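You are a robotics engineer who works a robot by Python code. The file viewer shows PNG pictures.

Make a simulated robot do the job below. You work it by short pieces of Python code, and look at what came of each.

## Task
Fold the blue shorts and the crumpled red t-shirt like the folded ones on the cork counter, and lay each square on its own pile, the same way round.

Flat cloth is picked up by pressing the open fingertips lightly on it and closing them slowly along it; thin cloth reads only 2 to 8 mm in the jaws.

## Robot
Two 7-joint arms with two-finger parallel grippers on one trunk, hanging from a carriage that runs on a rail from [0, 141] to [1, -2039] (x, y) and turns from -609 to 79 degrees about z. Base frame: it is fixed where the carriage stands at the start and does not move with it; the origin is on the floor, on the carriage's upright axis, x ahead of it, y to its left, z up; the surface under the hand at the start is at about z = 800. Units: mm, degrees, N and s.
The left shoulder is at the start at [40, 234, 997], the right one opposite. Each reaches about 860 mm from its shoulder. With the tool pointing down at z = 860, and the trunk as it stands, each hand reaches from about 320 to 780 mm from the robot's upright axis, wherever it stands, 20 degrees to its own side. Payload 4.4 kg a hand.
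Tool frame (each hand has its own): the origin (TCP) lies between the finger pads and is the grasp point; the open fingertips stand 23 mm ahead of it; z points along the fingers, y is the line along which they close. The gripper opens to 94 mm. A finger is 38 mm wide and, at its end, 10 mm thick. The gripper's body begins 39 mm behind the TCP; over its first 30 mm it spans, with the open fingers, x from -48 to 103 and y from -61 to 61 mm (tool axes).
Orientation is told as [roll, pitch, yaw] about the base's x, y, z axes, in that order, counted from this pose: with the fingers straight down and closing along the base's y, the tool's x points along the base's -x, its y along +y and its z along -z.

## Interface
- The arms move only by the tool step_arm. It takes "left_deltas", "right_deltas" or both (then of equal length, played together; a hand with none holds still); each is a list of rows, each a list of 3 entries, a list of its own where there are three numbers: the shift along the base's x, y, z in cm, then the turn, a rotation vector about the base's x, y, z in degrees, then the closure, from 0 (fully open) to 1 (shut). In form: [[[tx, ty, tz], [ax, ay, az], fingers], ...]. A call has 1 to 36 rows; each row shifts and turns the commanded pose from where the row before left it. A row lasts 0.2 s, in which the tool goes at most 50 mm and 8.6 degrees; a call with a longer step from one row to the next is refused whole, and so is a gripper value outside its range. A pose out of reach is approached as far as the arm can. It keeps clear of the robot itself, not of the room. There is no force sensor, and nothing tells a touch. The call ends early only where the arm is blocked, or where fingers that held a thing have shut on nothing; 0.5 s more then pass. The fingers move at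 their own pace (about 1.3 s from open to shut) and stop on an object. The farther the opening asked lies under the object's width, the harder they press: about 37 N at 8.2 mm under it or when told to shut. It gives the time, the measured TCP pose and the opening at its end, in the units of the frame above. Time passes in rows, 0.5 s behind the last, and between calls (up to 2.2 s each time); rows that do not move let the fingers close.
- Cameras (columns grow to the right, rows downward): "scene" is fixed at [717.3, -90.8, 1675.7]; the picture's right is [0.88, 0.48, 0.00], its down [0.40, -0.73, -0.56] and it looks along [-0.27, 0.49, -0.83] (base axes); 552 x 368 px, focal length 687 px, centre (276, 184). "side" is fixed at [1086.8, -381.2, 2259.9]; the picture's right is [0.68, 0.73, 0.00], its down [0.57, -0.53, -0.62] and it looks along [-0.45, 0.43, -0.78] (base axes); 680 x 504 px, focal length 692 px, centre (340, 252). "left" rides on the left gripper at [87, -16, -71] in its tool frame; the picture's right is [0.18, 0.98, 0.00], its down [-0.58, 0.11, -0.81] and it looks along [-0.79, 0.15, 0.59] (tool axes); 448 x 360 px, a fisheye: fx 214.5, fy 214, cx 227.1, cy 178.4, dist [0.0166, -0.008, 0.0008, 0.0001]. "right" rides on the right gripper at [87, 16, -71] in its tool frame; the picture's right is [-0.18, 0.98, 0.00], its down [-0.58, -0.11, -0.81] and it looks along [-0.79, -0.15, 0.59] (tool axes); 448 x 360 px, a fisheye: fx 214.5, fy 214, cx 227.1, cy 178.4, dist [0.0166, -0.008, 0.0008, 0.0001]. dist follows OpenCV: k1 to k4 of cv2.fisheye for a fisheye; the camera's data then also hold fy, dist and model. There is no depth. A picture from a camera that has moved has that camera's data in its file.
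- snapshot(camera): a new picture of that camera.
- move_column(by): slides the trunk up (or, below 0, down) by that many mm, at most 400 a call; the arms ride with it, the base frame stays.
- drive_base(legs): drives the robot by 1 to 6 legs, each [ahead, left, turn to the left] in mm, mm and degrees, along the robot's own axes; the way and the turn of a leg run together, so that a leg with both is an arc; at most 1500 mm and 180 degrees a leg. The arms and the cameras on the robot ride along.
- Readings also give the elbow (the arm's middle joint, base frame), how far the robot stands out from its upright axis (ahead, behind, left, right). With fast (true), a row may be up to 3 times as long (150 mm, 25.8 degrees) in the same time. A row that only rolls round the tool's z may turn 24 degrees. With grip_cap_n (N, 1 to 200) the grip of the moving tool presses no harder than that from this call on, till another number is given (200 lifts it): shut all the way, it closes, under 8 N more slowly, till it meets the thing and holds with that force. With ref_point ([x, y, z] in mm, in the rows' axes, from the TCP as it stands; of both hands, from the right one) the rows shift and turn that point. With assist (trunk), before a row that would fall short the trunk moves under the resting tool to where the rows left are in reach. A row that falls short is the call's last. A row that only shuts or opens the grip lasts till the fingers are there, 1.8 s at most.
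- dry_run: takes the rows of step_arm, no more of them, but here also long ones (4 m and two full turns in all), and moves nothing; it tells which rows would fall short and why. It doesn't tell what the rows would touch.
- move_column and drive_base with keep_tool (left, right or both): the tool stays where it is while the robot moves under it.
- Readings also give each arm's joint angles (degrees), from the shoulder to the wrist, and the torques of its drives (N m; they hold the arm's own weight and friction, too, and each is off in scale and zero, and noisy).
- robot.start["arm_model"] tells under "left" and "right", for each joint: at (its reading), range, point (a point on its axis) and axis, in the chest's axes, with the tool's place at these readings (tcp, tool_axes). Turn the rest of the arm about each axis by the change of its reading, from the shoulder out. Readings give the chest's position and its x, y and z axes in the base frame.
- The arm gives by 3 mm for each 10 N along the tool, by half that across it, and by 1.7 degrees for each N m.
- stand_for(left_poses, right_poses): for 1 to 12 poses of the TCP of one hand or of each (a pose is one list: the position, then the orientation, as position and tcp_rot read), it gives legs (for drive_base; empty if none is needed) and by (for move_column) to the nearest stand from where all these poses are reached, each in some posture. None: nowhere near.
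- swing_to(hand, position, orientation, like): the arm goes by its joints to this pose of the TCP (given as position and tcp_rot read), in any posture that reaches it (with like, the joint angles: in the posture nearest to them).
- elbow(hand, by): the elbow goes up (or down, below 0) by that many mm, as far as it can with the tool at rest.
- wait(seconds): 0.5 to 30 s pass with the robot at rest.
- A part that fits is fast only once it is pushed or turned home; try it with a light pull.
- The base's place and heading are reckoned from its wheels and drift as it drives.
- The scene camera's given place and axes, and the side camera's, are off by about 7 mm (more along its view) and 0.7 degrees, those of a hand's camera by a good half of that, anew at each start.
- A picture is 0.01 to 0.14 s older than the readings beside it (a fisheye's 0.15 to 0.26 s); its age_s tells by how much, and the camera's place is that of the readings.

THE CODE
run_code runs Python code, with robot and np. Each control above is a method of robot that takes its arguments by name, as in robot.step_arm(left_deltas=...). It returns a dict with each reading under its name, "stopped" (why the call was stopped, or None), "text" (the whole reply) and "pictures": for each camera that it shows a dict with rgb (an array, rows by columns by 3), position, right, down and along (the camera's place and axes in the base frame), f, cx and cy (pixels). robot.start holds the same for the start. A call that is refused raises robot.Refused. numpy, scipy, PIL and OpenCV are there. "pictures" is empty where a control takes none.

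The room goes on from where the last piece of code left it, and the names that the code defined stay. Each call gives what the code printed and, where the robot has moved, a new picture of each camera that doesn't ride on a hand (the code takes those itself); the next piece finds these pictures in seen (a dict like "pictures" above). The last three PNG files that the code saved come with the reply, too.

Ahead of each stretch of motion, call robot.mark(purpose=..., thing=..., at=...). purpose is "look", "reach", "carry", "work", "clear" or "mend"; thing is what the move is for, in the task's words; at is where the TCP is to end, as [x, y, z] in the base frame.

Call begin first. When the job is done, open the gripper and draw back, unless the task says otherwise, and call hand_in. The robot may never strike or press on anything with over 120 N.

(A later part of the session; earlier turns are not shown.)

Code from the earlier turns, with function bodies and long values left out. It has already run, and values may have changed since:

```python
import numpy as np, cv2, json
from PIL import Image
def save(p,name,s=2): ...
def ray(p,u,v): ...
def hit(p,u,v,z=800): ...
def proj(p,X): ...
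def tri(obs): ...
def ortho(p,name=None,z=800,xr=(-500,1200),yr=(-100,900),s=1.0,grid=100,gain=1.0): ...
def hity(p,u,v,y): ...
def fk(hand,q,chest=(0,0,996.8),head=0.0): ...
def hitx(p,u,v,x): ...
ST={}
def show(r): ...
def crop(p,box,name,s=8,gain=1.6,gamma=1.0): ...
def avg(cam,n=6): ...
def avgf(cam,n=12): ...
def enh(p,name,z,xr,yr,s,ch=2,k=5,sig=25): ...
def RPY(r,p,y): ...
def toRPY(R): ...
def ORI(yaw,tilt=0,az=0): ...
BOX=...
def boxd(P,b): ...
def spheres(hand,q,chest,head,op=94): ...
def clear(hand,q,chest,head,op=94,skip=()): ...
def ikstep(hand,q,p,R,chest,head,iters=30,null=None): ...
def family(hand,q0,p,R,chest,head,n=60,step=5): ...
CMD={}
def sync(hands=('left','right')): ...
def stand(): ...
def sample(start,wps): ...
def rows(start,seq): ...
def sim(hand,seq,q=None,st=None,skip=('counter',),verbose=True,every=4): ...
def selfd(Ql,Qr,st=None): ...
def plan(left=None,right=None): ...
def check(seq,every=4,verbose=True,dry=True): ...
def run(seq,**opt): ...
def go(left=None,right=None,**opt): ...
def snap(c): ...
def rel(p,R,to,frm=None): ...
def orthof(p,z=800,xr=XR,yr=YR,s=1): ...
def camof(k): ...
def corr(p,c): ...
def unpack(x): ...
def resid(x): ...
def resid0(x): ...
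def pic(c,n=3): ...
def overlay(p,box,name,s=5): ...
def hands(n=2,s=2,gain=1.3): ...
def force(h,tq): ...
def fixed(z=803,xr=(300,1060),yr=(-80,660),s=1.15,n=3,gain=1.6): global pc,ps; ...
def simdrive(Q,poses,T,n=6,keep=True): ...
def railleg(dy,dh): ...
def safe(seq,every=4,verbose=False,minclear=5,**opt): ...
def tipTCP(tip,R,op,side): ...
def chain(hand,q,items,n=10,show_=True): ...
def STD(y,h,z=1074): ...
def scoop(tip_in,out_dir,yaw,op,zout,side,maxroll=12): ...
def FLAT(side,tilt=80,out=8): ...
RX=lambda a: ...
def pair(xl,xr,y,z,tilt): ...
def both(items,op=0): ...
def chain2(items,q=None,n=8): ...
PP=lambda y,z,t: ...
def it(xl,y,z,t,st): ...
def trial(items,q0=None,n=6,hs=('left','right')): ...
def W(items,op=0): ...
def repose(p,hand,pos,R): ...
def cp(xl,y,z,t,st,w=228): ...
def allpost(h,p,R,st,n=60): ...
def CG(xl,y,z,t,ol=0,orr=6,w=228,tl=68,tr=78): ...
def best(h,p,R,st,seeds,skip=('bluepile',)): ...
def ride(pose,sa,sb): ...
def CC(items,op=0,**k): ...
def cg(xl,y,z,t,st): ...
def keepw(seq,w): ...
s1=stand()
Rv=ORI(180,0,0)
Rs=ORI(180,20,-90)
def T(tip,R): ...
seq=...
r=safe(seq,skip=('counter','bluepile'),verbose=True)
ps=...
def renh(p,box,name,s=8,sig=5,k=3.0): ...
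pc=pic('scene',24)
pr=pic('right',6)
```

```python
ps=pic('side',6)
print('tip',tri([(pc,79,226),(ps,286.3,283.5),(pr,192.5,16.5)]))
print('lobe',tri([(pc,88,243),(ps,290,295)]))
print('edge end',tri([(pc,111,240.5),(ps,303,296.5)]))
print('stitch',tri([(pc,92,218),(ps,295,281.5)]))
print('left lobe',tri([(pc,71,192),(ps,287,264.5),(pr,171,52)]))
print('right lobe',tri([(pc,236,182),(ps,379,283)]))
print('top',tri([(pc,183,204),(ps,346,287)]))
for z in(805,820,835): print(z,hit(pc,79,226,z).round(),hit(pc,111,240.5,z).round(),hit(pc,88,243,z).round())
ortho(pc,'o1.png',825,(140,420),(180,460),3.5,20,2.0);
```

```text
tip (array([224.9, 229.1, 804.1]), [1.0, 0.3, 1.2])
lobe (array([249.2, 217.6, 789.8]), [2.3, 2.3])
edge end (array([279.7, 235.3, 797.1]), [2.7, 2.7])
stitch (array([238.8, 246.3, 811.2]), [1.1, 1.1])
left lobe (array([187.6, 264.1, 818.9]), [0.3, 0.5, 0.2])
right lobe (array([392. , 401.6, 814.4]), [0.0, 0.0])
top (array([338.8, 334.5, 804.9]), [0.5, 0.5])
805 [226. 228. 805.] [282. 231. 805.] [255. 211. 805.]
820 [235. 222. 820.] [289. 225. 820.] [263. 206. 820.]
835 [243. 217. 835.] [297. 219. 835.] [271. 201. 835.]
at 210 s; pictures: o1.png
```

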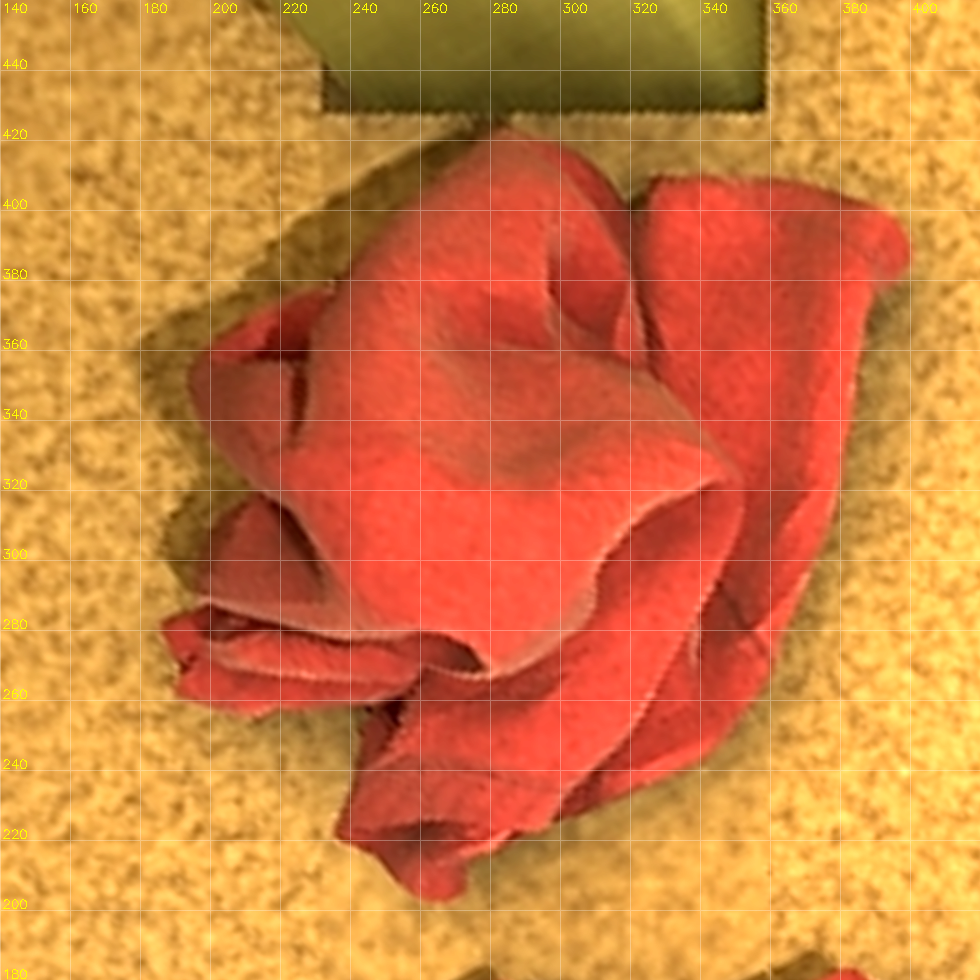

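```python
BOX['bluepile']=([-205,-25,800],[112,258,858])
s1=stand();S1=STD(-280,42,1430);S2=STD(-280,42,1300)
cur=((CMD['left'][0],CMD['left'][1]),(CMD['right'][0],CMD['right'][1]))
A=((np.array([-130,20,1120.]),ORI(20,45,-100)),(np.array([300,-20,1180.]),ORI(180+30,50,-85)))
B=ride(A,s1,S1);C=ride(A,s1,S2);print([b[0].round() for b in C])
for yaw in(90,):
    D=((np.array([215,190,915.]),ORI(yaw,20,-115)),C[1]);E=((np.array([232,236,826.]),ORI(yaw,8,-115)),C[1])
    F=((np.array([400,130,1150.]),ORI(yaw-20,35,-130)),(np.array([600,-200,1100.]),C[1][1]));F2=((np.array([460,130,1420.]),ORI(yaw-40,60,-140)),F[1])
    chain2([(*cur,s1),(*A,s1),(*B,S1),(*C,S2),(*D,S2),(*E,S2),(*F,S2),(*F2,S2)]);
```

```text
[array([130., 161., 990.]), array([ 469., -106., 1050.])]
left
  start [-33.   2.   1. 117.  -6. -34. -77.] 0 0
   [-130.   20. 1120.] [-10. -10.   5. 139.  -5. -83. -67.] el [-164. -369. 1061.] err 0 (66, 'wall2', 'elbow')
   [ 130.  161. 1120.] [-10. -10.   5. 139.  -5. -83. -67.] el [-110. -147. 1061.] err 0 (102, 'green', 'elbow')
   [130. 161. 990.] [-10. -10.   5. 139.  -5. -83. -67.] el [-110. -147.  931.] err 0 (22, 'cab', 'elbow')
   [215. 190. 915.] [  9. -22.  10. 111. -27. -94.  30.] el [  26. -120.  959.] err 0 (26, 'cab', 'elbow')
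   [232. 236. 826.] [ 18. -16.  18.  86. -22. -91.  32.] el [ 41. -56. 965.] err 0 (34, 'redpile', 'cam')
   [ 400.  130. 1150.] [  36.  -22.  -15.  103.  -27. -110.   34.] el [ 142.  -36. 1041.] err 0 (48, 'bluepile', 'elbow')
   [ 460.  130. 1420.] [  69.  -22.  -15.   92.  -18. -105.   23.] el [ 218.   33. 1203.] err 0 (140, 'bluepile', 'elbow')
right
  start [  66.   13. -112.   73.   41.  -46.  -16.] 0 0
   [ 300.  -20. 1180.] [  90.   54. -120.  133.   13.  -56.  -24.] el [ 576. -282. 1416.] err 0 (142, 'bluepile', 'body')
   [ 469. -106. 1180.] [  90.   54. -120.  133.   13.  -56.  -24.] el [ 559. -476. 1416.] err 0 (217, 'scenecam', 'elbow')
   [ 469. -106. 1050.] [  90.   54. -120.  133.   13.  -56.  -24.] el [ 559. -476. 1286.] err 0 (244, 'redpile', 'body')
   [ 469. -106. 1050.] [  90.   54. -120.  133.   13.  -56.  -24.] el [ 559. -476. 1286.] err 0 (244, 'redpile', 'body')
   [ 469. -106. 1050.] [  90.   54. -120.  133.   13.  -56.  -24.] el [ 559. -476. 1286.] err 0 (244, 'redpile', 'body')
   [ 600. -200. 1100.] [ 111.   75. -132.  124.   37.  -31.  -55.] el [ 513. -613. 1323.] err 0 (257, 'redpile', 'body')
   [ 600. -200. 1100.] [ 111.   75. -132.  124.   37.  -31.  -55.] el [ 513. -613. 1323.] err 0 (313, 'pot', 'sh')
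arm-arm (203, 0, 'sh', 'sh')
arm-arm (203, 0, 'sh', 'sh')
arm-arm (203, 0, 'sh', 'sh')
arm-arm (203, 0, 'sh', 'sh')
arm-arm (203, 0, 'sh', 'sh')
arm-arm (203, 0, 'sh', 'sh')
arm-arm (203, 0, 'sh', 'sh')
arm-arm (203, 0, 'sh', 'sh')
at 210 s; pictures: none, as the robot has not moved
```

```python
robot.mark(purpose='reach',thing='red t-shirt',at=[215,190,915])
A=((np.array([-130,30,1090.]),ORI(25,42,-100)),(np.array([320,-20,1160.]),ORI(180+30,50,-85)))
r=safe(plan(left=[(10,*A[0],45)],right=[(10,*A[1],60)]))
if r:
    r=show(robot.drive_base(legs=[railleg(165,-33)]));r=show(robot.move_column(by=-90));sync()
    r=safe(plan(left=[(9,[212,188,912],ORI(90,20,-112),45)]),verbose=True)
    pl=pic('left',6);crop(pl,(60,0,400,220),'c.png',s=4,gain=1.7);ps=pic('side',4);crop(ps,(100,170,250,310),'c2.png',s=6,gain=2.0);
```

```text
left worst ((65, 'wall2', 'elbow'), 0)
right worst ((127, 'bluepile', 'body'), 0)
arm-arm (203, 9, 'sh', 'sh')
every row is in reach
t 212.6 stopped None
left [-129.7   29.4 1090.4] [ 36.3 -22.4  17.5] open 43.9 q [-10. -10.   6. 134.  -5. -81. -62.] elbow [-163.0, -367.0, 1060.0]
right [ 320.2  -20.8 1160. ] [ -47.    19.  -158.2] open 59.8 q [  88.   56. -121.  130.   10.  -52.  -25.] elbow [583.0, -298.0, 1406.0]
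base [0.3, -421.3, 75.0] chest [0.4, -420.7, 1429.7]
left off cmd [ 0.3 -0.6  0.4] torq [4.46, -1.24, -1.38, 7.1, 0.04, 0.81, 0.02]
right off cmd [ 0.2 -0.8  0. ] torq [13.23, -0.35, 6.57, 0.65, -0.62, -0.05, 0.09]
t 214.8 stopped None
left [ 134.   186.6 1090.1] [ 36.4 -22.4 -15.3] open 43.9 q [-10. -10.   6. 134.  -5. -81. -62.] elbow [-109.0, -129.0, 1060.0]
right [ 485.9  -99.1 1160. ] [-47.  19. 169.] open 59.8 q [  88.   56. -121.  130.   10.  -52.  -25.] elbow [557.0, -474.0, 1406.0]
base [-3.4, -265.4, 42.2] chest [0.6, -263.1, 1429.7]
t 216.4 stopped None
left [ 134.3  187.1 1000.4] [ 36.4 -22.4 -15.3] open 43.9 q [-10. -10.   6. 134.  -5. -81. -62.] elbow [-108.0, -128.0, 970.0]
right [ 486.2  -98.7 1070.7] [-47.  19. 169.] open 59.8 q [  88.   56. -121.  130.   10.  -52.  -25.] elbow [557.0, -474.0, 1316.0]
base [-3.4, -265.1, 42.2] chest [0.6, -262.8, 1339.5]
  left 3 [170. 188. 960.] [ -4. -21.   6. 123. -23. -80. -23.] el [ -37. -154.  987.] err 0 0 [(72, 'cab', 'elbow'), (93, 'bluepile', 'cam')]
  left 7 [208. 188. 916.] [  3. -21.   6. 109. -27. -86.  24.] el [  -6. -125.  989.] err 0 0 [(90, 'cab', 'elbow'), (91, 'bluepile', 'elbow')]
  left 8 [212. 188. 912.] [  4. -21.   7. 108. -26. -89.  34.] el [   1. -119.  991.] err 0 0 [(88, 'bluepile', 'elbow'), (94, 'cab', 'elbow')]
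left worst ((68, 'cab', 'elbow'), 0)
arm-arm (203, 8, 'sh', 'sh')
every row is in reach
Traceback (most recent call last):
  File "code103", line 6, in <module>
    r=safe(plan(left=[(9,[212,188,912],ORI(90,20,-112),45)]),verbose=True)
  File "code33", line 15, in safe
    return run(seq,**opt)
  File "code10", line 60, in run
    r=robot.step_arm(**kw,**opt)
Refused: row 1 steps farther than a row can; nothing moved
at 216 s; pictures: scene, side
```

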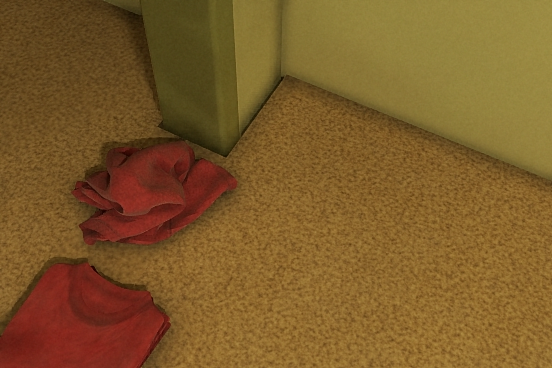

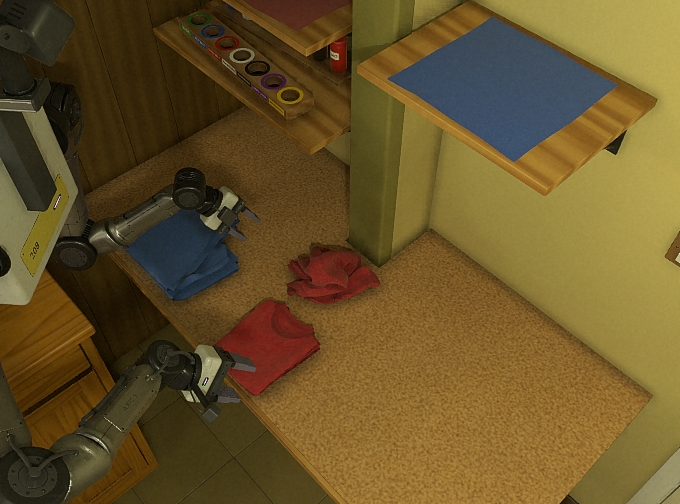

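```python
pl0=pic('left',6)
r=safe(plan(left=[(14,[212,188,912],ORI(90,20,-112),45)]))
pl=pic('left',8);crop(pl,(100,0,380,200),'c.png',s=5,gain=1.7);renh(pl,(100,0,380,200),'c3.png',5,5,2.5);ps=pic('side',4);crop(ps,(100,170,250,310),'c2.png',s=6,gain=2.0);
```

```text
left worst ((67, 'cab', 'elbow'), 0)
arm-arm (203, 13, 'sh', 'sh')
every row is in reach
t 219.7 stopped None
left [212.1 187.4 912. ] [ -7.7 -18.4  91.5] open 43.9 q [  4. -10.  -2. 108. -19. -93.  45.] elbow [-40.0, -77.0, 975.0]
right [ 486.2  -99.3 1070. ] [-47.  19. 169.] open 59.8 q [  88.   56. -121.  130.   10.  -52.  -25.] elbow [557.0, -474.0, 1316.0]
base [-3.4, -265.1, 42.2] chest [0.7, -262.9, 1340.0]
left off cmd [ 0.1 -0.6 -0. ] torq [9.07, -3.23, -1.72, 7.7, -0.23, 0.37, 0.05]
at 220 s; pictures: scene, side, c.png, c3.png, c2.png
```

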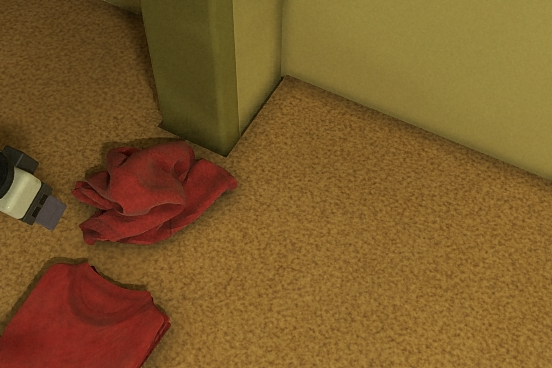

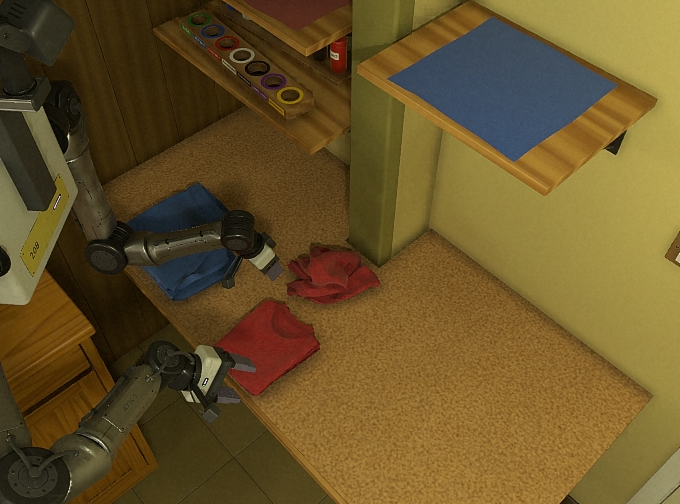

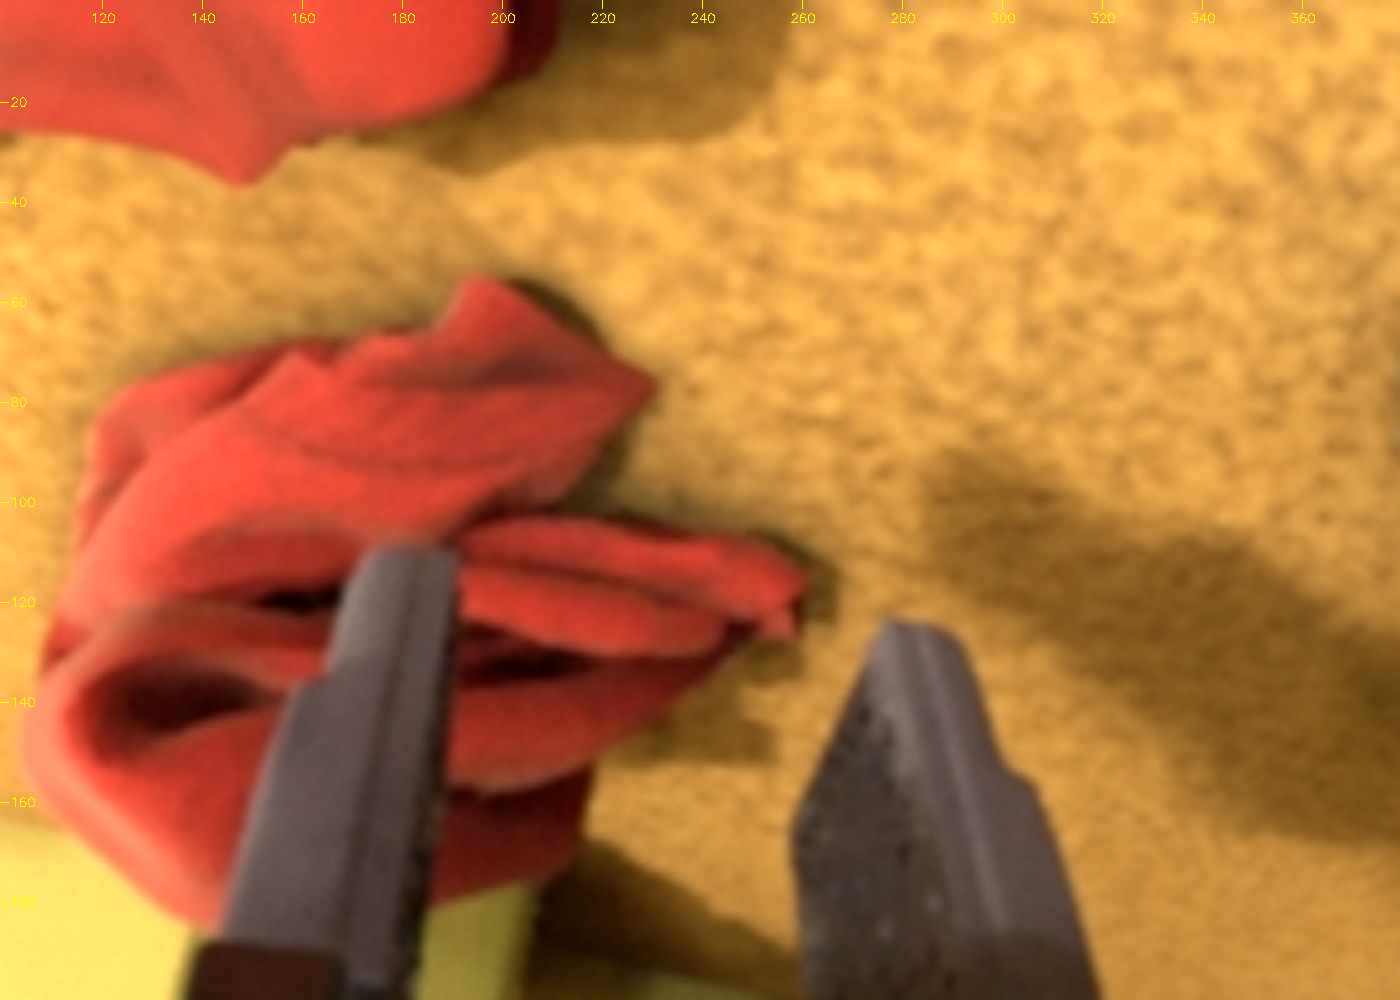

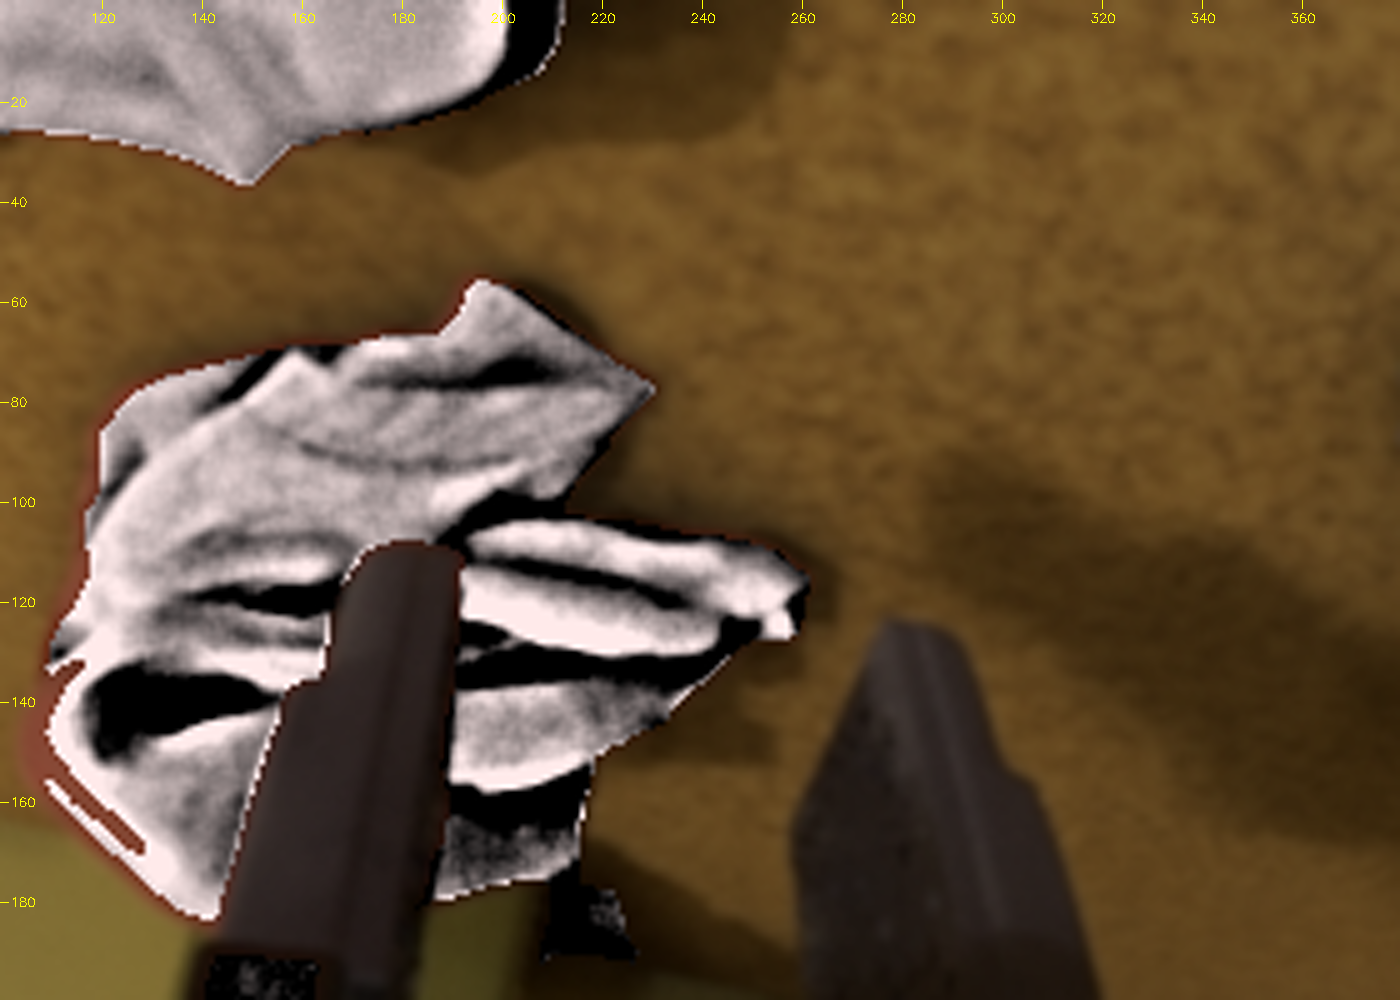

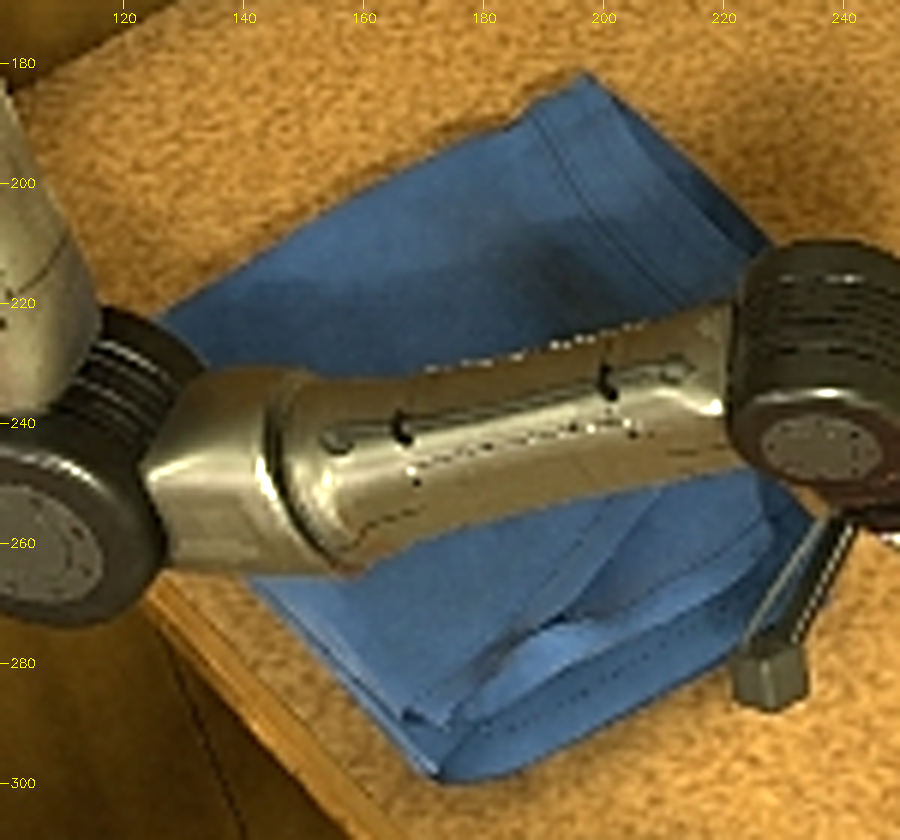

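```python
def gray(p,sig=6,k=2.5):
    a=np.asarray(p['rgb'],float);g=np.log(a.sum(-1)+5);m=(a[...,0]>1.9*a[...,1]).astype(float);m=cv2.erode(m,np.ones((2,2)))
    bl=cv2.GaussianBlur(g*m,(0,0),sig)/np.maximum(cv2.GaussianBlur(m,(0,0),sig),1e-3)
    d=np.clip(0.6+k*(g-bl)+0.4*(bl-np.median(g[m>0])),0,1)*255
    q=dict(p);q['rgb']=np.where(m[...,None]>0,d[...,None]*np.array([1,.9,.9]),a*0.8);return q
pl=pic('left',16);pc=pic('scene',16)
a=ortho(gray(pl,9),None,812,(190,340),(150,300),5,20,1.0);b=ortho(gray(pc,9),None,812,(190,340),(150,300),5,20,1.0)
Image.fromarray(np.hstack([a,b])).save('o1.png')
ortho(gray(pc,14),'o2.png',837,(230,450),(40,200),5,20,1.0);
print('tip',tri([(pc,79,226),(pl,230,77)]),'B',tri([(pc,88,243),(pl,197,55)]),'C',tri([(pc,111,240.5),(pl,158,70)]),'seam',tri([(pc,92,217),(pl,205,93)]))
```

```text
tip (array([224.6, 229. , 803.6]), [0.9, 0.9]) B (array([256.1, 210.3, 805.9]), [0.6, 0.6]) C (array([288.7, 225.1, 818.2]), [0.5, 0.5]) seam (array([242.6, 242.9, 820.3]), [0.8, 0.8])
at 220 s; pictures: o1.png, o2.png
```

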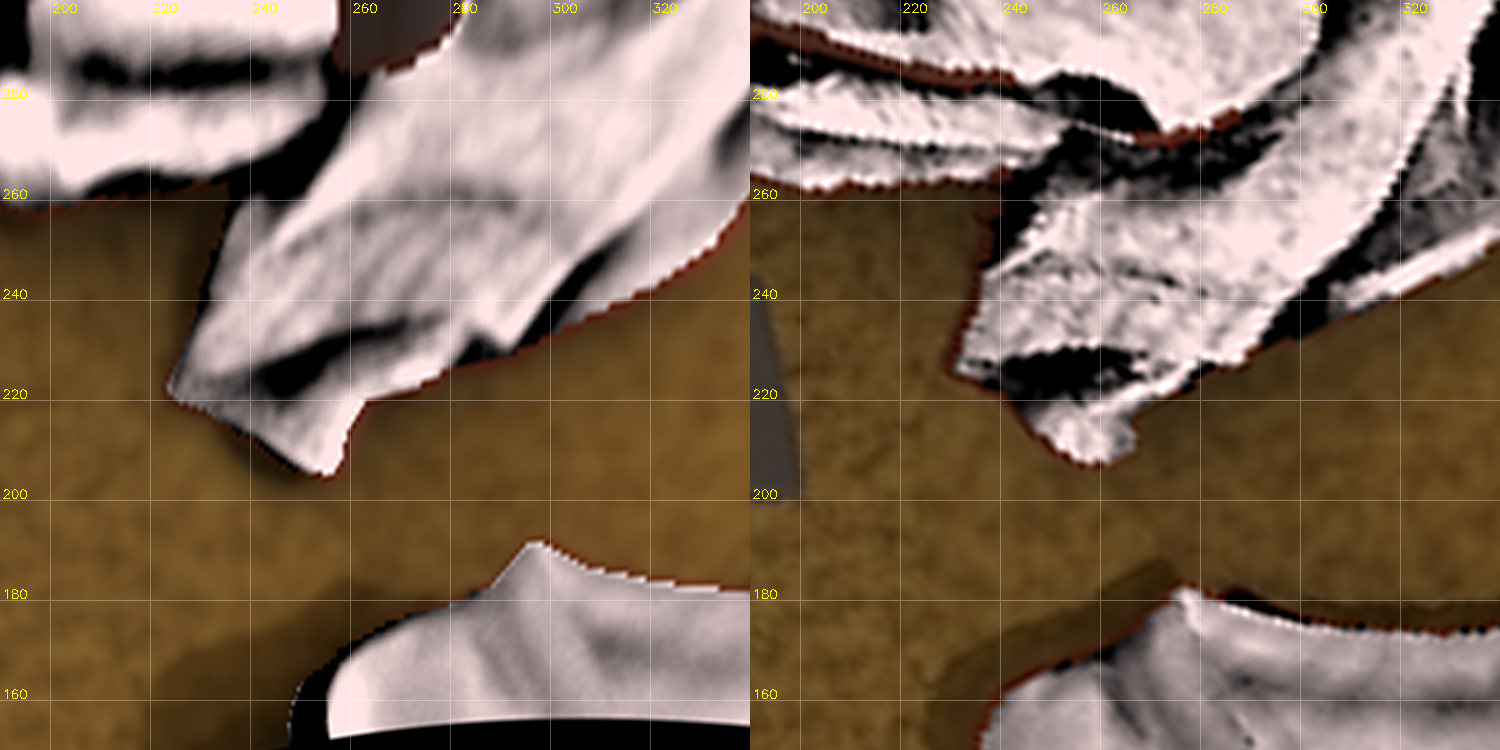

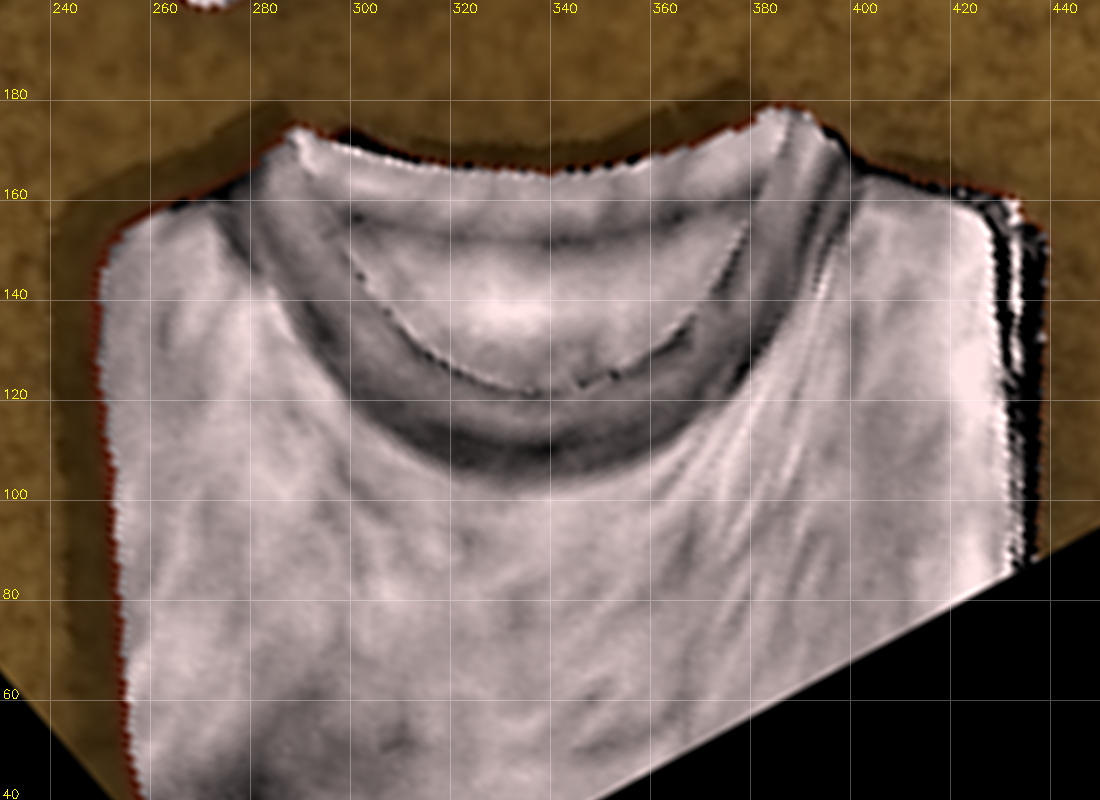

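```python
def scoopwps(xy,azout,yaw,op0,zpin=805,zout=801.5,hover=22,n0=5):
    od=np.array([np.cos(np.radians(azout)),np.sin(np.radians(azout))]);side=1 if ORI(yaw)[:2,1]@od<0 else -1
    tip=np.array([*xy,zpin],float);p,R=scoop(tip,od,yaw,op0,zout,side)
    w=[(n0,p+[0,0,hover],R,op0),(3,p,R,op0),(1,p,R,op0)]
    for op in np.arange(op0-5,13,-5):
        p,R=scoop(tip,od,yaw,op,zout,side);w.append((1,p,R,op))
    p,R=scoop(tip,od,yaw,7,zout,side);w+= [(1,p+[0,0,.5],R,7),(1,p+[0,0,.5],R,0),(2,p+[0,0,.5],R,0)]
    return w
w=scoopwps((251,248),215,125,46,n0=6)
print(w[1][1].round(1),w[-1][1].round(1))
robot.mark(purpose='reach',thing='red t-shirt',at=list(w[-1][1].round()))
r=safe(plan(left=w),skip=('counter','redpile'))
if r: pl=pic('left',3);crop(pl,(100,0,380,200),'c.png',s=4,gain=1.7);
```

```text
[227.7 231.7 826.2] [241.1 241.  826.4]
left worst ((51, 'bluepile', 'body'), 8)
arm-arm (203, 19, 'sh', 'sh')
every row is in reach
t 228.9 stopped None
left [241.  240.6 827.5] [-12.1  -0.2 125. ] open 0.0 q [ 14. -11.  11.  83. -10. -83.  73.] elbow [6.0, -32.0, 990.0]
right [ 485.9  -99.1 1070. ] [-47.  19. 169.] open 59.8 q [  88.   56. -121.  130.   10.  -52.  -25.] elbow [557.0, -474.0, 1316.0]
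base [-3.4, -265.1, 42.2] chest [0.6, -262.8, 1339.9]
left off cmd [-0.1 -0.4  1.1] torq [12.53, -2.33, -2.13, 7.38, 0.05, 0.42, 0.07]
at 229 s; pictures: scene, side, c.png
```

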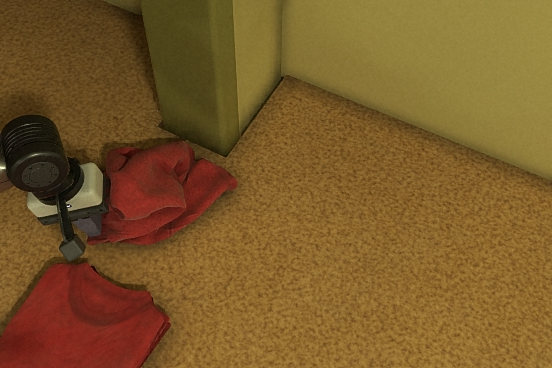

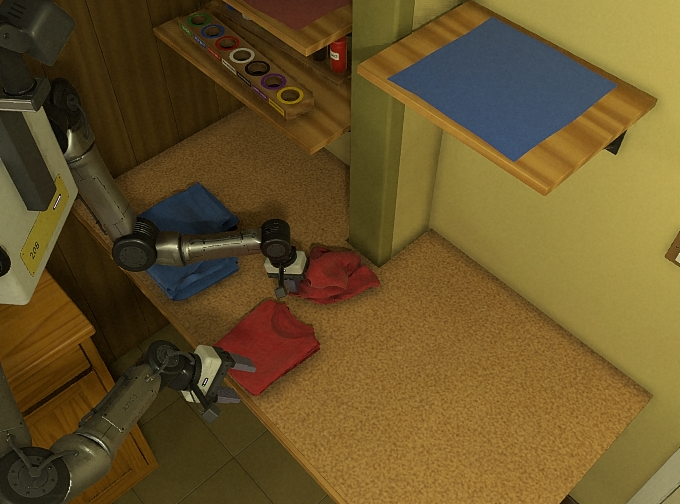

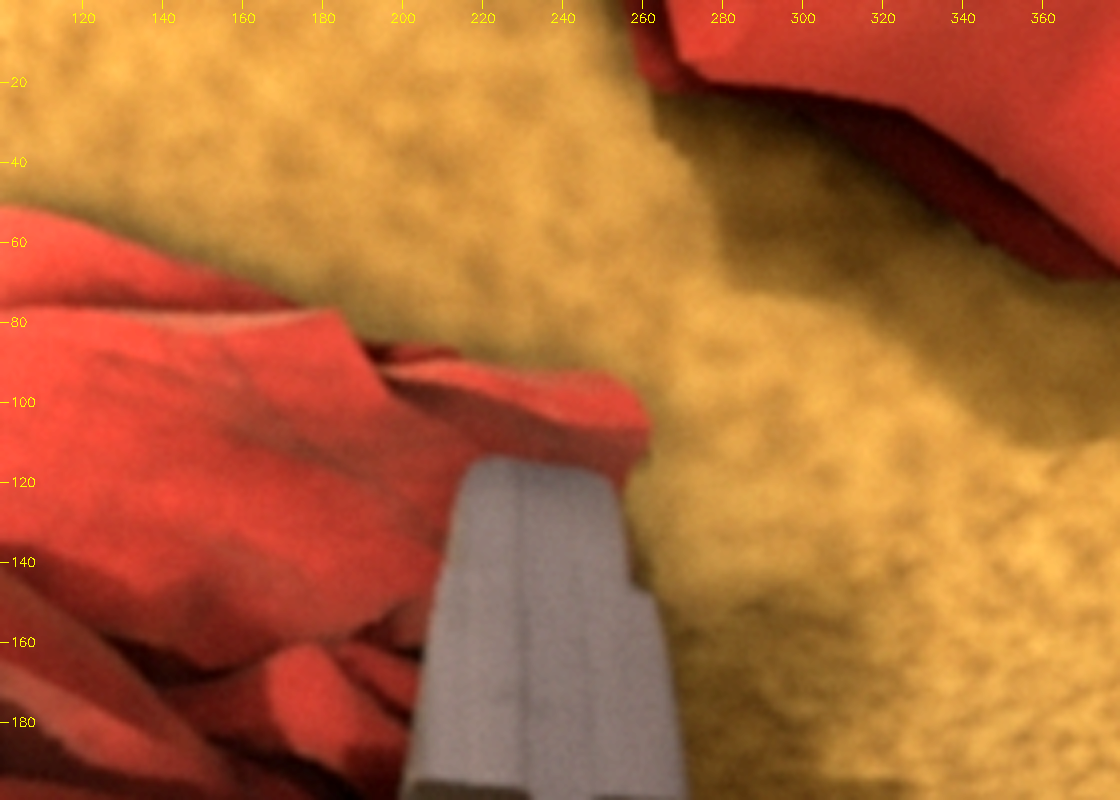

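```python
robot.mark(purpose='mend',thing='red t-shirt',at=[232,234,858])
r=safe(plan(left=[(2,CMD['left'][0]+[0,0,14],None,0),(4,[232,234,860],ORI(125,3,215),50)]),skip=('counter','redpile'))
pl=pic('left',4);crop(pl,(100,0,380,200),'c.png',s=4,gain=1.7);ortho(pl,'o1.png',805,(180,330),(170,300),6,10,1.7);
```

```text
left worst ((55, 'bluepile', 'body'), 0)
arm-arm (203, 5, 'sh', 'sh')
every row is in reach
t 230.5 stopped None
left [232.1 234.2 860.8] [ -3.1   0.  125. ] open 50.5 q [ 16. -12.  11.  86. -13. -97.  73.] elbow [19.0, -24.0, 996.0]
right [ 486.1  -99.1 1070.1] [-47.  19. 169.] open 59.8 q [  88.   56. -121.  130.   10.  -52.  -25.] elbow [557.0, -474.0, 1316.0]
base [-3.4, -265.1, 42.2] chest [0.7, -262.8, 1339.9]
left off cmd [0.1 0.2 0.8] torq [13.75, -1.74, -2.09, 7.65, 0.03, -0.01, 0.01]
at 231 s; pictures: scene, side, c.png, o1.png
```

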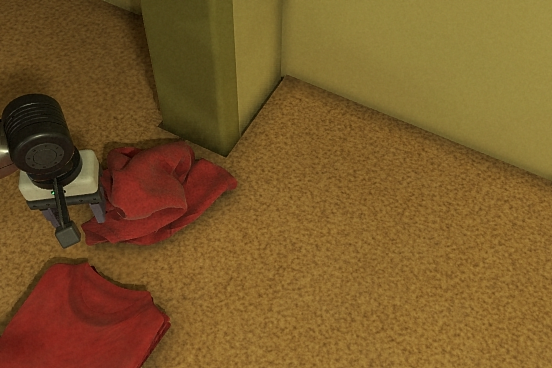

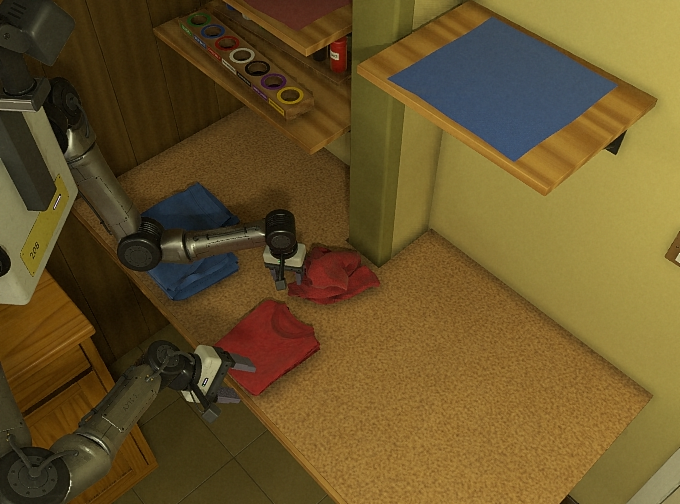

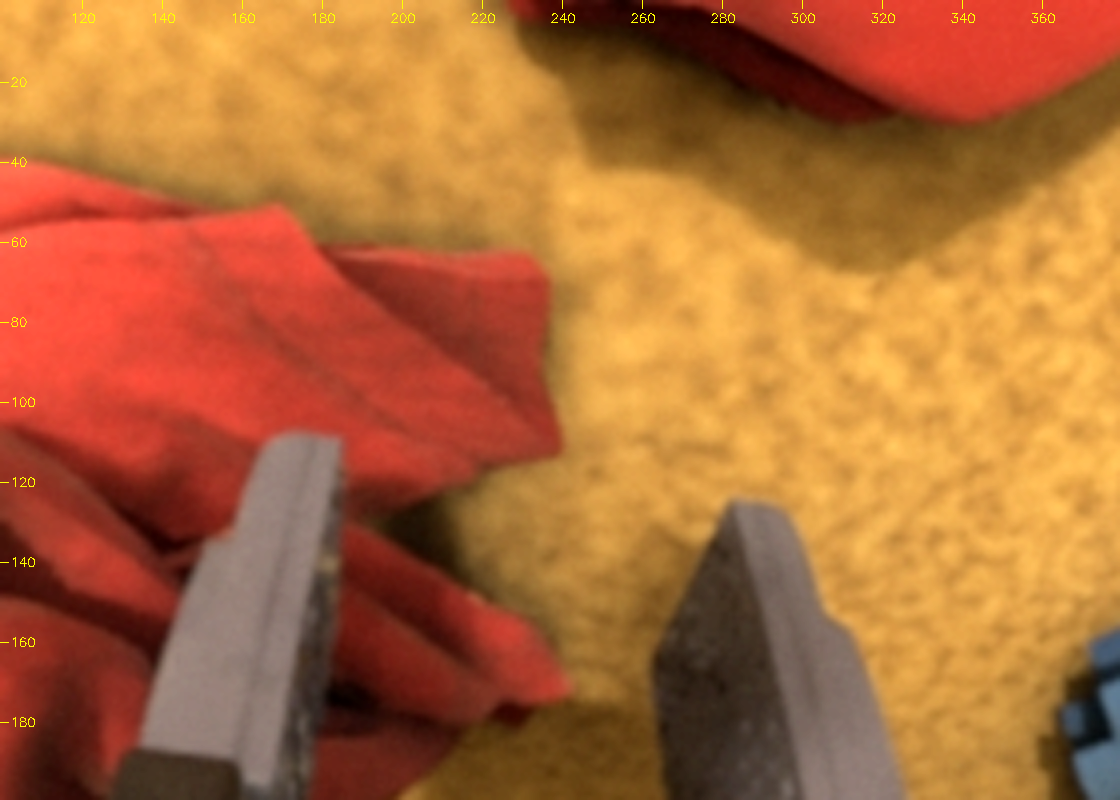

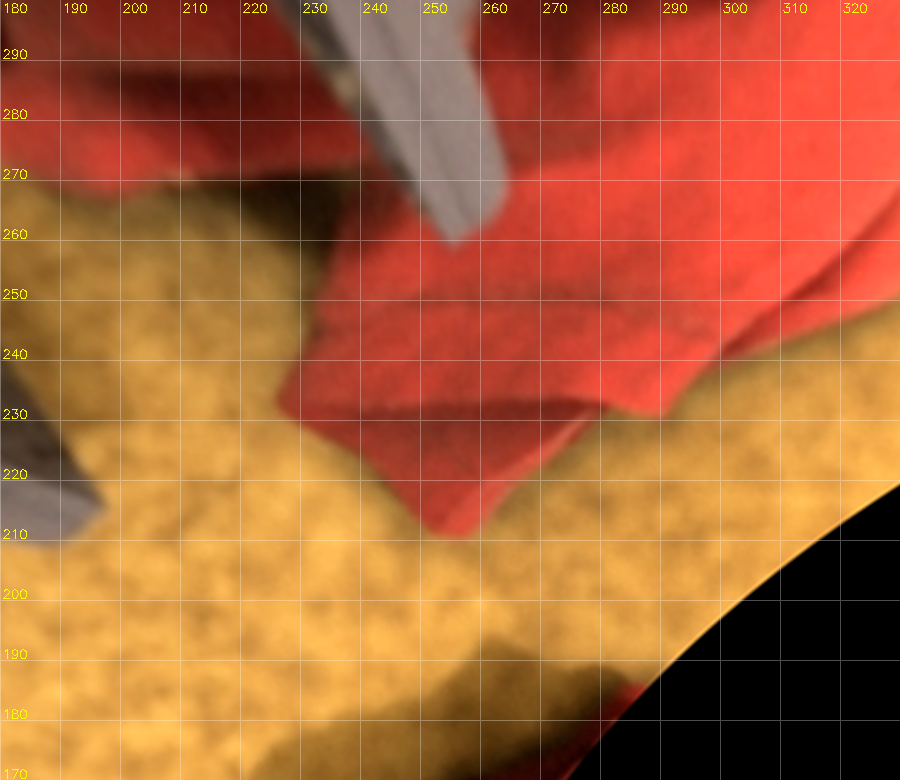

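```python
w=scoopwps((255,250),215,125,50,zpin=801.5,zout=799.3,hover=10,n0=3)
r=safe(plan(left=w[:2]),skip=('counter','redpile'))
print('dz',ST['left_position'][2]-CMD['left'][0][2])
```

```text
left worst ((54, 'bluepile', 'body'), 5)
arm-arm (203, 5, 'sh', 'sh')
every row is in reach
t 232.1 stopped None
left [231.2 233.5 826.8] [-2.400e+00 -1.000e-01  1.249e+02] open 50.3 q [ 16. -11.  12.  80. -13. -92.  74.] elbow [16.0, -22.0, 995.0]
right [ 486.1  -98.9 1070.1] [-47.  19. 169.] open 59.8 q [  88.   56. -121.  130.   10.  -52.  -25.] elbow [557.0, -474.0, 1316.0]
base [-3.4, -265.1, 42.2] chest [0.7, -262.6, 1340.1]
left off cmd [0.7 0.6 3.4] torq [9.83, -1.33, -1.15, 5.28, -0.22, 0.16, 0.04]
dz 3.416551734484983
at 232 s; pictures: scene, side
```

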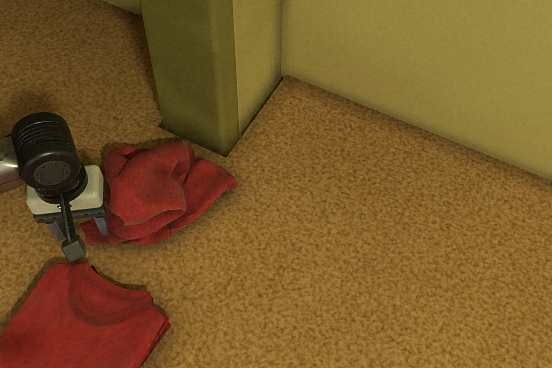

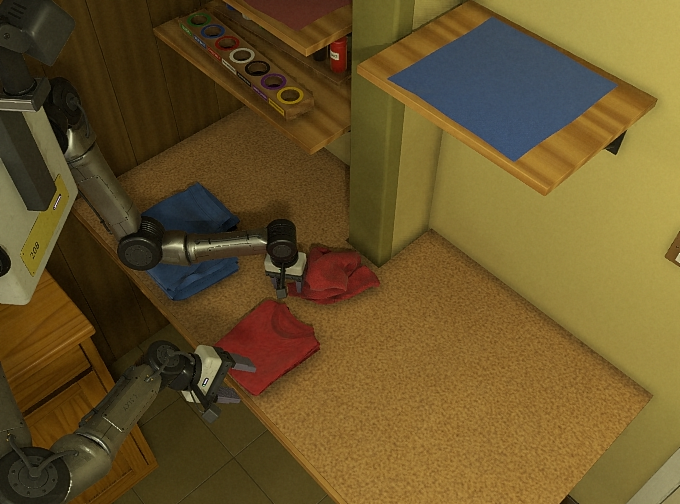

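```python
w=scoopwps((255,250),215,125,50,zpin=803,zout=797.3)
r=safe(plan(left=[(2,)+w[2][1:]]+w[3:]),skip=('counter','redpile'))
pl=pic('left',3);crop(pl,(100,0,380,200),'c.png',s=4,gain=1.7);
```

```text
left worst ((49, 'bluepile', 'body'), 1)
arm-arm (203, 12, 'sh', 'sh')
every row is in reach
t 240.0 stopped None
left [243.7 242.8 826.2] [-11.8   0.  125.2] open 7.3 q [ 15. -12.  12.  82. -10. -83.  73.] elbow [10.0, -30.0, 992.0]
right [ 485.7  -99.  1069.9] [-47.   18.9 169. ] open 59.8 q [  88.   56. -121.  130.   10.  -52.  -25.] elbow [557.0, -474.0, 1316.0]
base [-3.4, -265.1, 42.2] chest [0.4, -262.8, 1339.9]
left off cmd [-1.4 -0.2  1.8] torq [11.68, -2.32, -1.93, 5.68, 0.1, 0.71, 0.09]
at 240 s; pictures: scene, side, c.png
```

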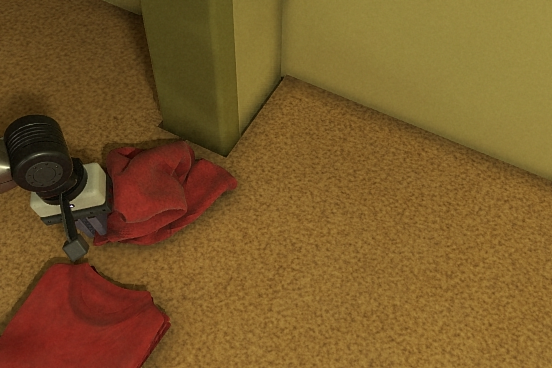

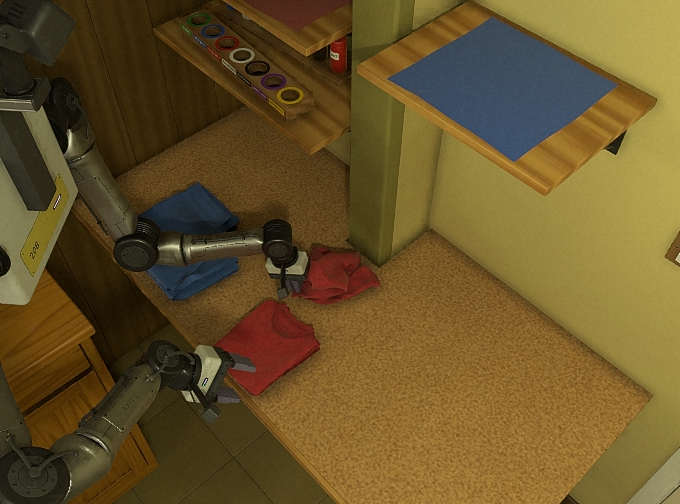

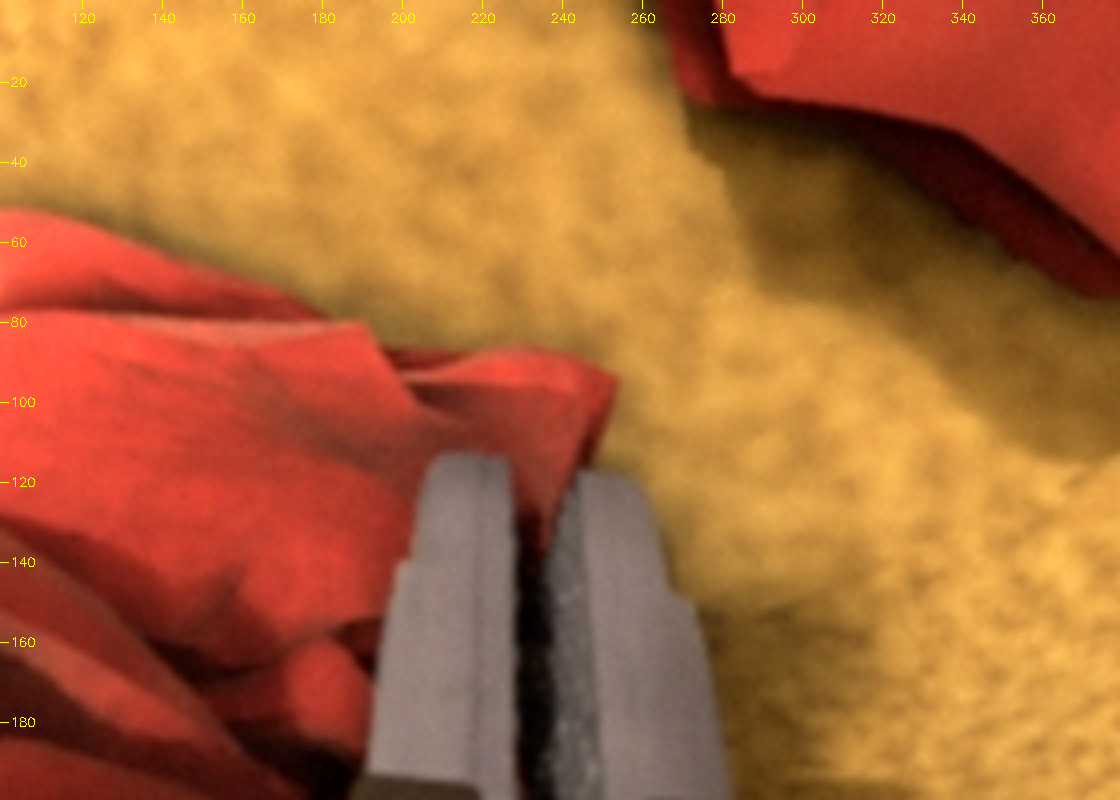

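```python
for P_ in([480,200,1400],[480,200,1100],[480,200,820]): print(proj(pc,np.array(P_,float)).round(),proj(ps,np.array(P_,float)).round())
robot.mark(purpose='work',thing='red t-shirt',at=[470,200,1420])
seq=plan(left=[(5,[270,260,930],ORI(120,15,215),0),(8,[360,250,1170],ORI(100,35,-145),0),(10,[470,200,1420],ORI(60,62,-145),0)])
r=safe(seq,skip=('counter','redpile'),verbose=True)
```

```text
[165. -53.] [348. 179.]
[201. 201.] [346. 281.]
[217. 315.] [345. 350.]
  left 3 [264. 259. 905.] [ 19. -11.  10.  90. -10. -92.  69.] el [  28.  -14. 1001.] err 0 0 [(79, 'bluepile', 'elbow'), (102, 'shelfL', 'wrist')]
  left 7 [ 299.  258. 1015.] [  24.  -12.    5.   99.  -10. -100.   64.] el [  56.    2. 1018.] err 0 0 [(59, 'shelfL', 'wrist'), (96, 'bluepile', 'elbow')]
  left 11 [ 348.  252. 1141.] [  35.  -13.   -0.  103.  -10. -105.   60.] el [ 103.   33. 1059.] err 0 0 [(83, 'shelfL', 'wrist'), (138, 'bluepile', 'elbow')]
  left 15 [ 398.  237. 1260.] [  47.  -13.   -7.  100.  -10. -106.   54.] el [ 146.   66. 1116.] err 0 0 [(93, 'shelfU', 'wrist'), (127, 'shelfL', 'body')]
  left 19 [ 449.  211. 1374.] [  61.  -14.  -13.   93.   -8. -102.   46.] el [ 182.   88. 1189.] err 0 0 [(118, 'shelfR', 'bodyb'), (126, 'shelfU', 'body')]
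  left 22 [ 470.  200. 1420.] [ 65. -13. -17.  91.  -5. -96.  39.] el [ 188.  100. 1215.] err 0 0 [(117, 'shelfR', 'body'), (136, 'shelfU', 'body')]
left worst ((59, 'shelfL', 'wrist'), 7)
arm-arm (203, 22, 'sh', 'sh')
every row is in reach
t 245.0 stopped None
left [ 470.2  199.4 1419.8] [-39.2 -53.2  80.5] open 2.4 q [ 66. -10. -20.  91.  -2. -96.  42.] elbow [181.0, 115.0, 1217.0]
right [ 486.   -99.1 1070. ] [-47.  19. 169.] open 59.8 q [  88.   56. -121.  130.   10.  -52.  -25.] elbow [557.0, -474.0, 1316.0]
base [-3.4, -265.1, 42.2] chest [0.6, -262.9, 1339.9]
left off cmd [ 0.2 -0.6 -0.2] torq [21.0, -2.08, 1.86, 5.13, -0.4, 1.11, 0.07]
at 245 s; pictures: scene, side
```

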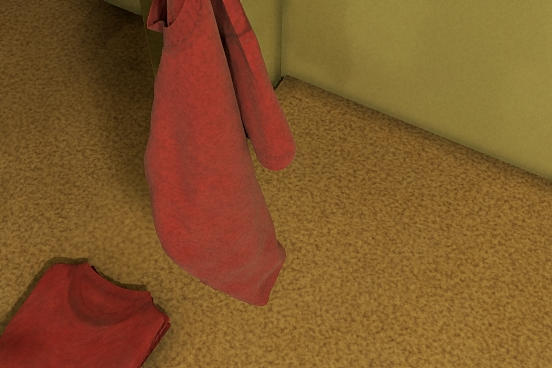

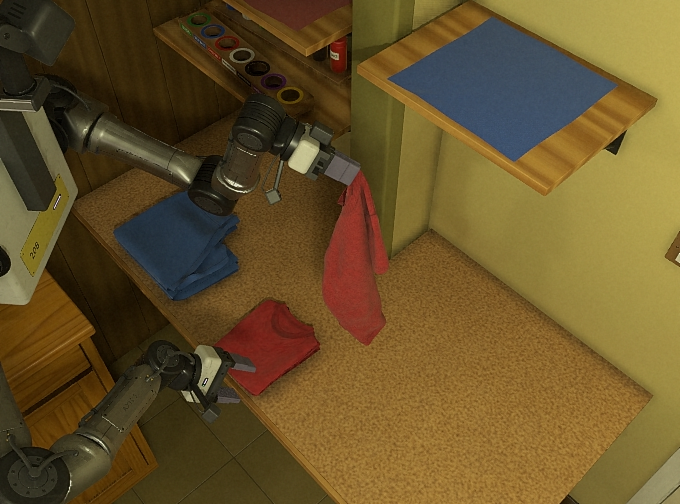

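```python
pc=pic('scene',10);ps=pic('side',10);pl=pic('left',4);pr=pic('right',4)
a=crop(pc,(120,0,320,320),None,s=3,gain=1.9);b=crop(gray(pc,8),(120,0,320,320),None,s=3,gain=1);Image.fromarray(np.hstack([a,b])).save('c.png')
a=crop(ps,(305,155,405,355),None,s=6,gain=1.9);b=crop(gray(ps,6),(305,155,405,355),None,s=6,gain=1);Image.fromarray(np.hstack([a,b])).save('c2.png')
Image.fromarray(np.hstack([crop(p,(0,0,448,360),None,s=2,gain=1.4,gamma=.8) for p in(pl,pr)])).save('hands.png')
```

```text
at 249 s; pictures: c.png, c2.png, hands.png
```

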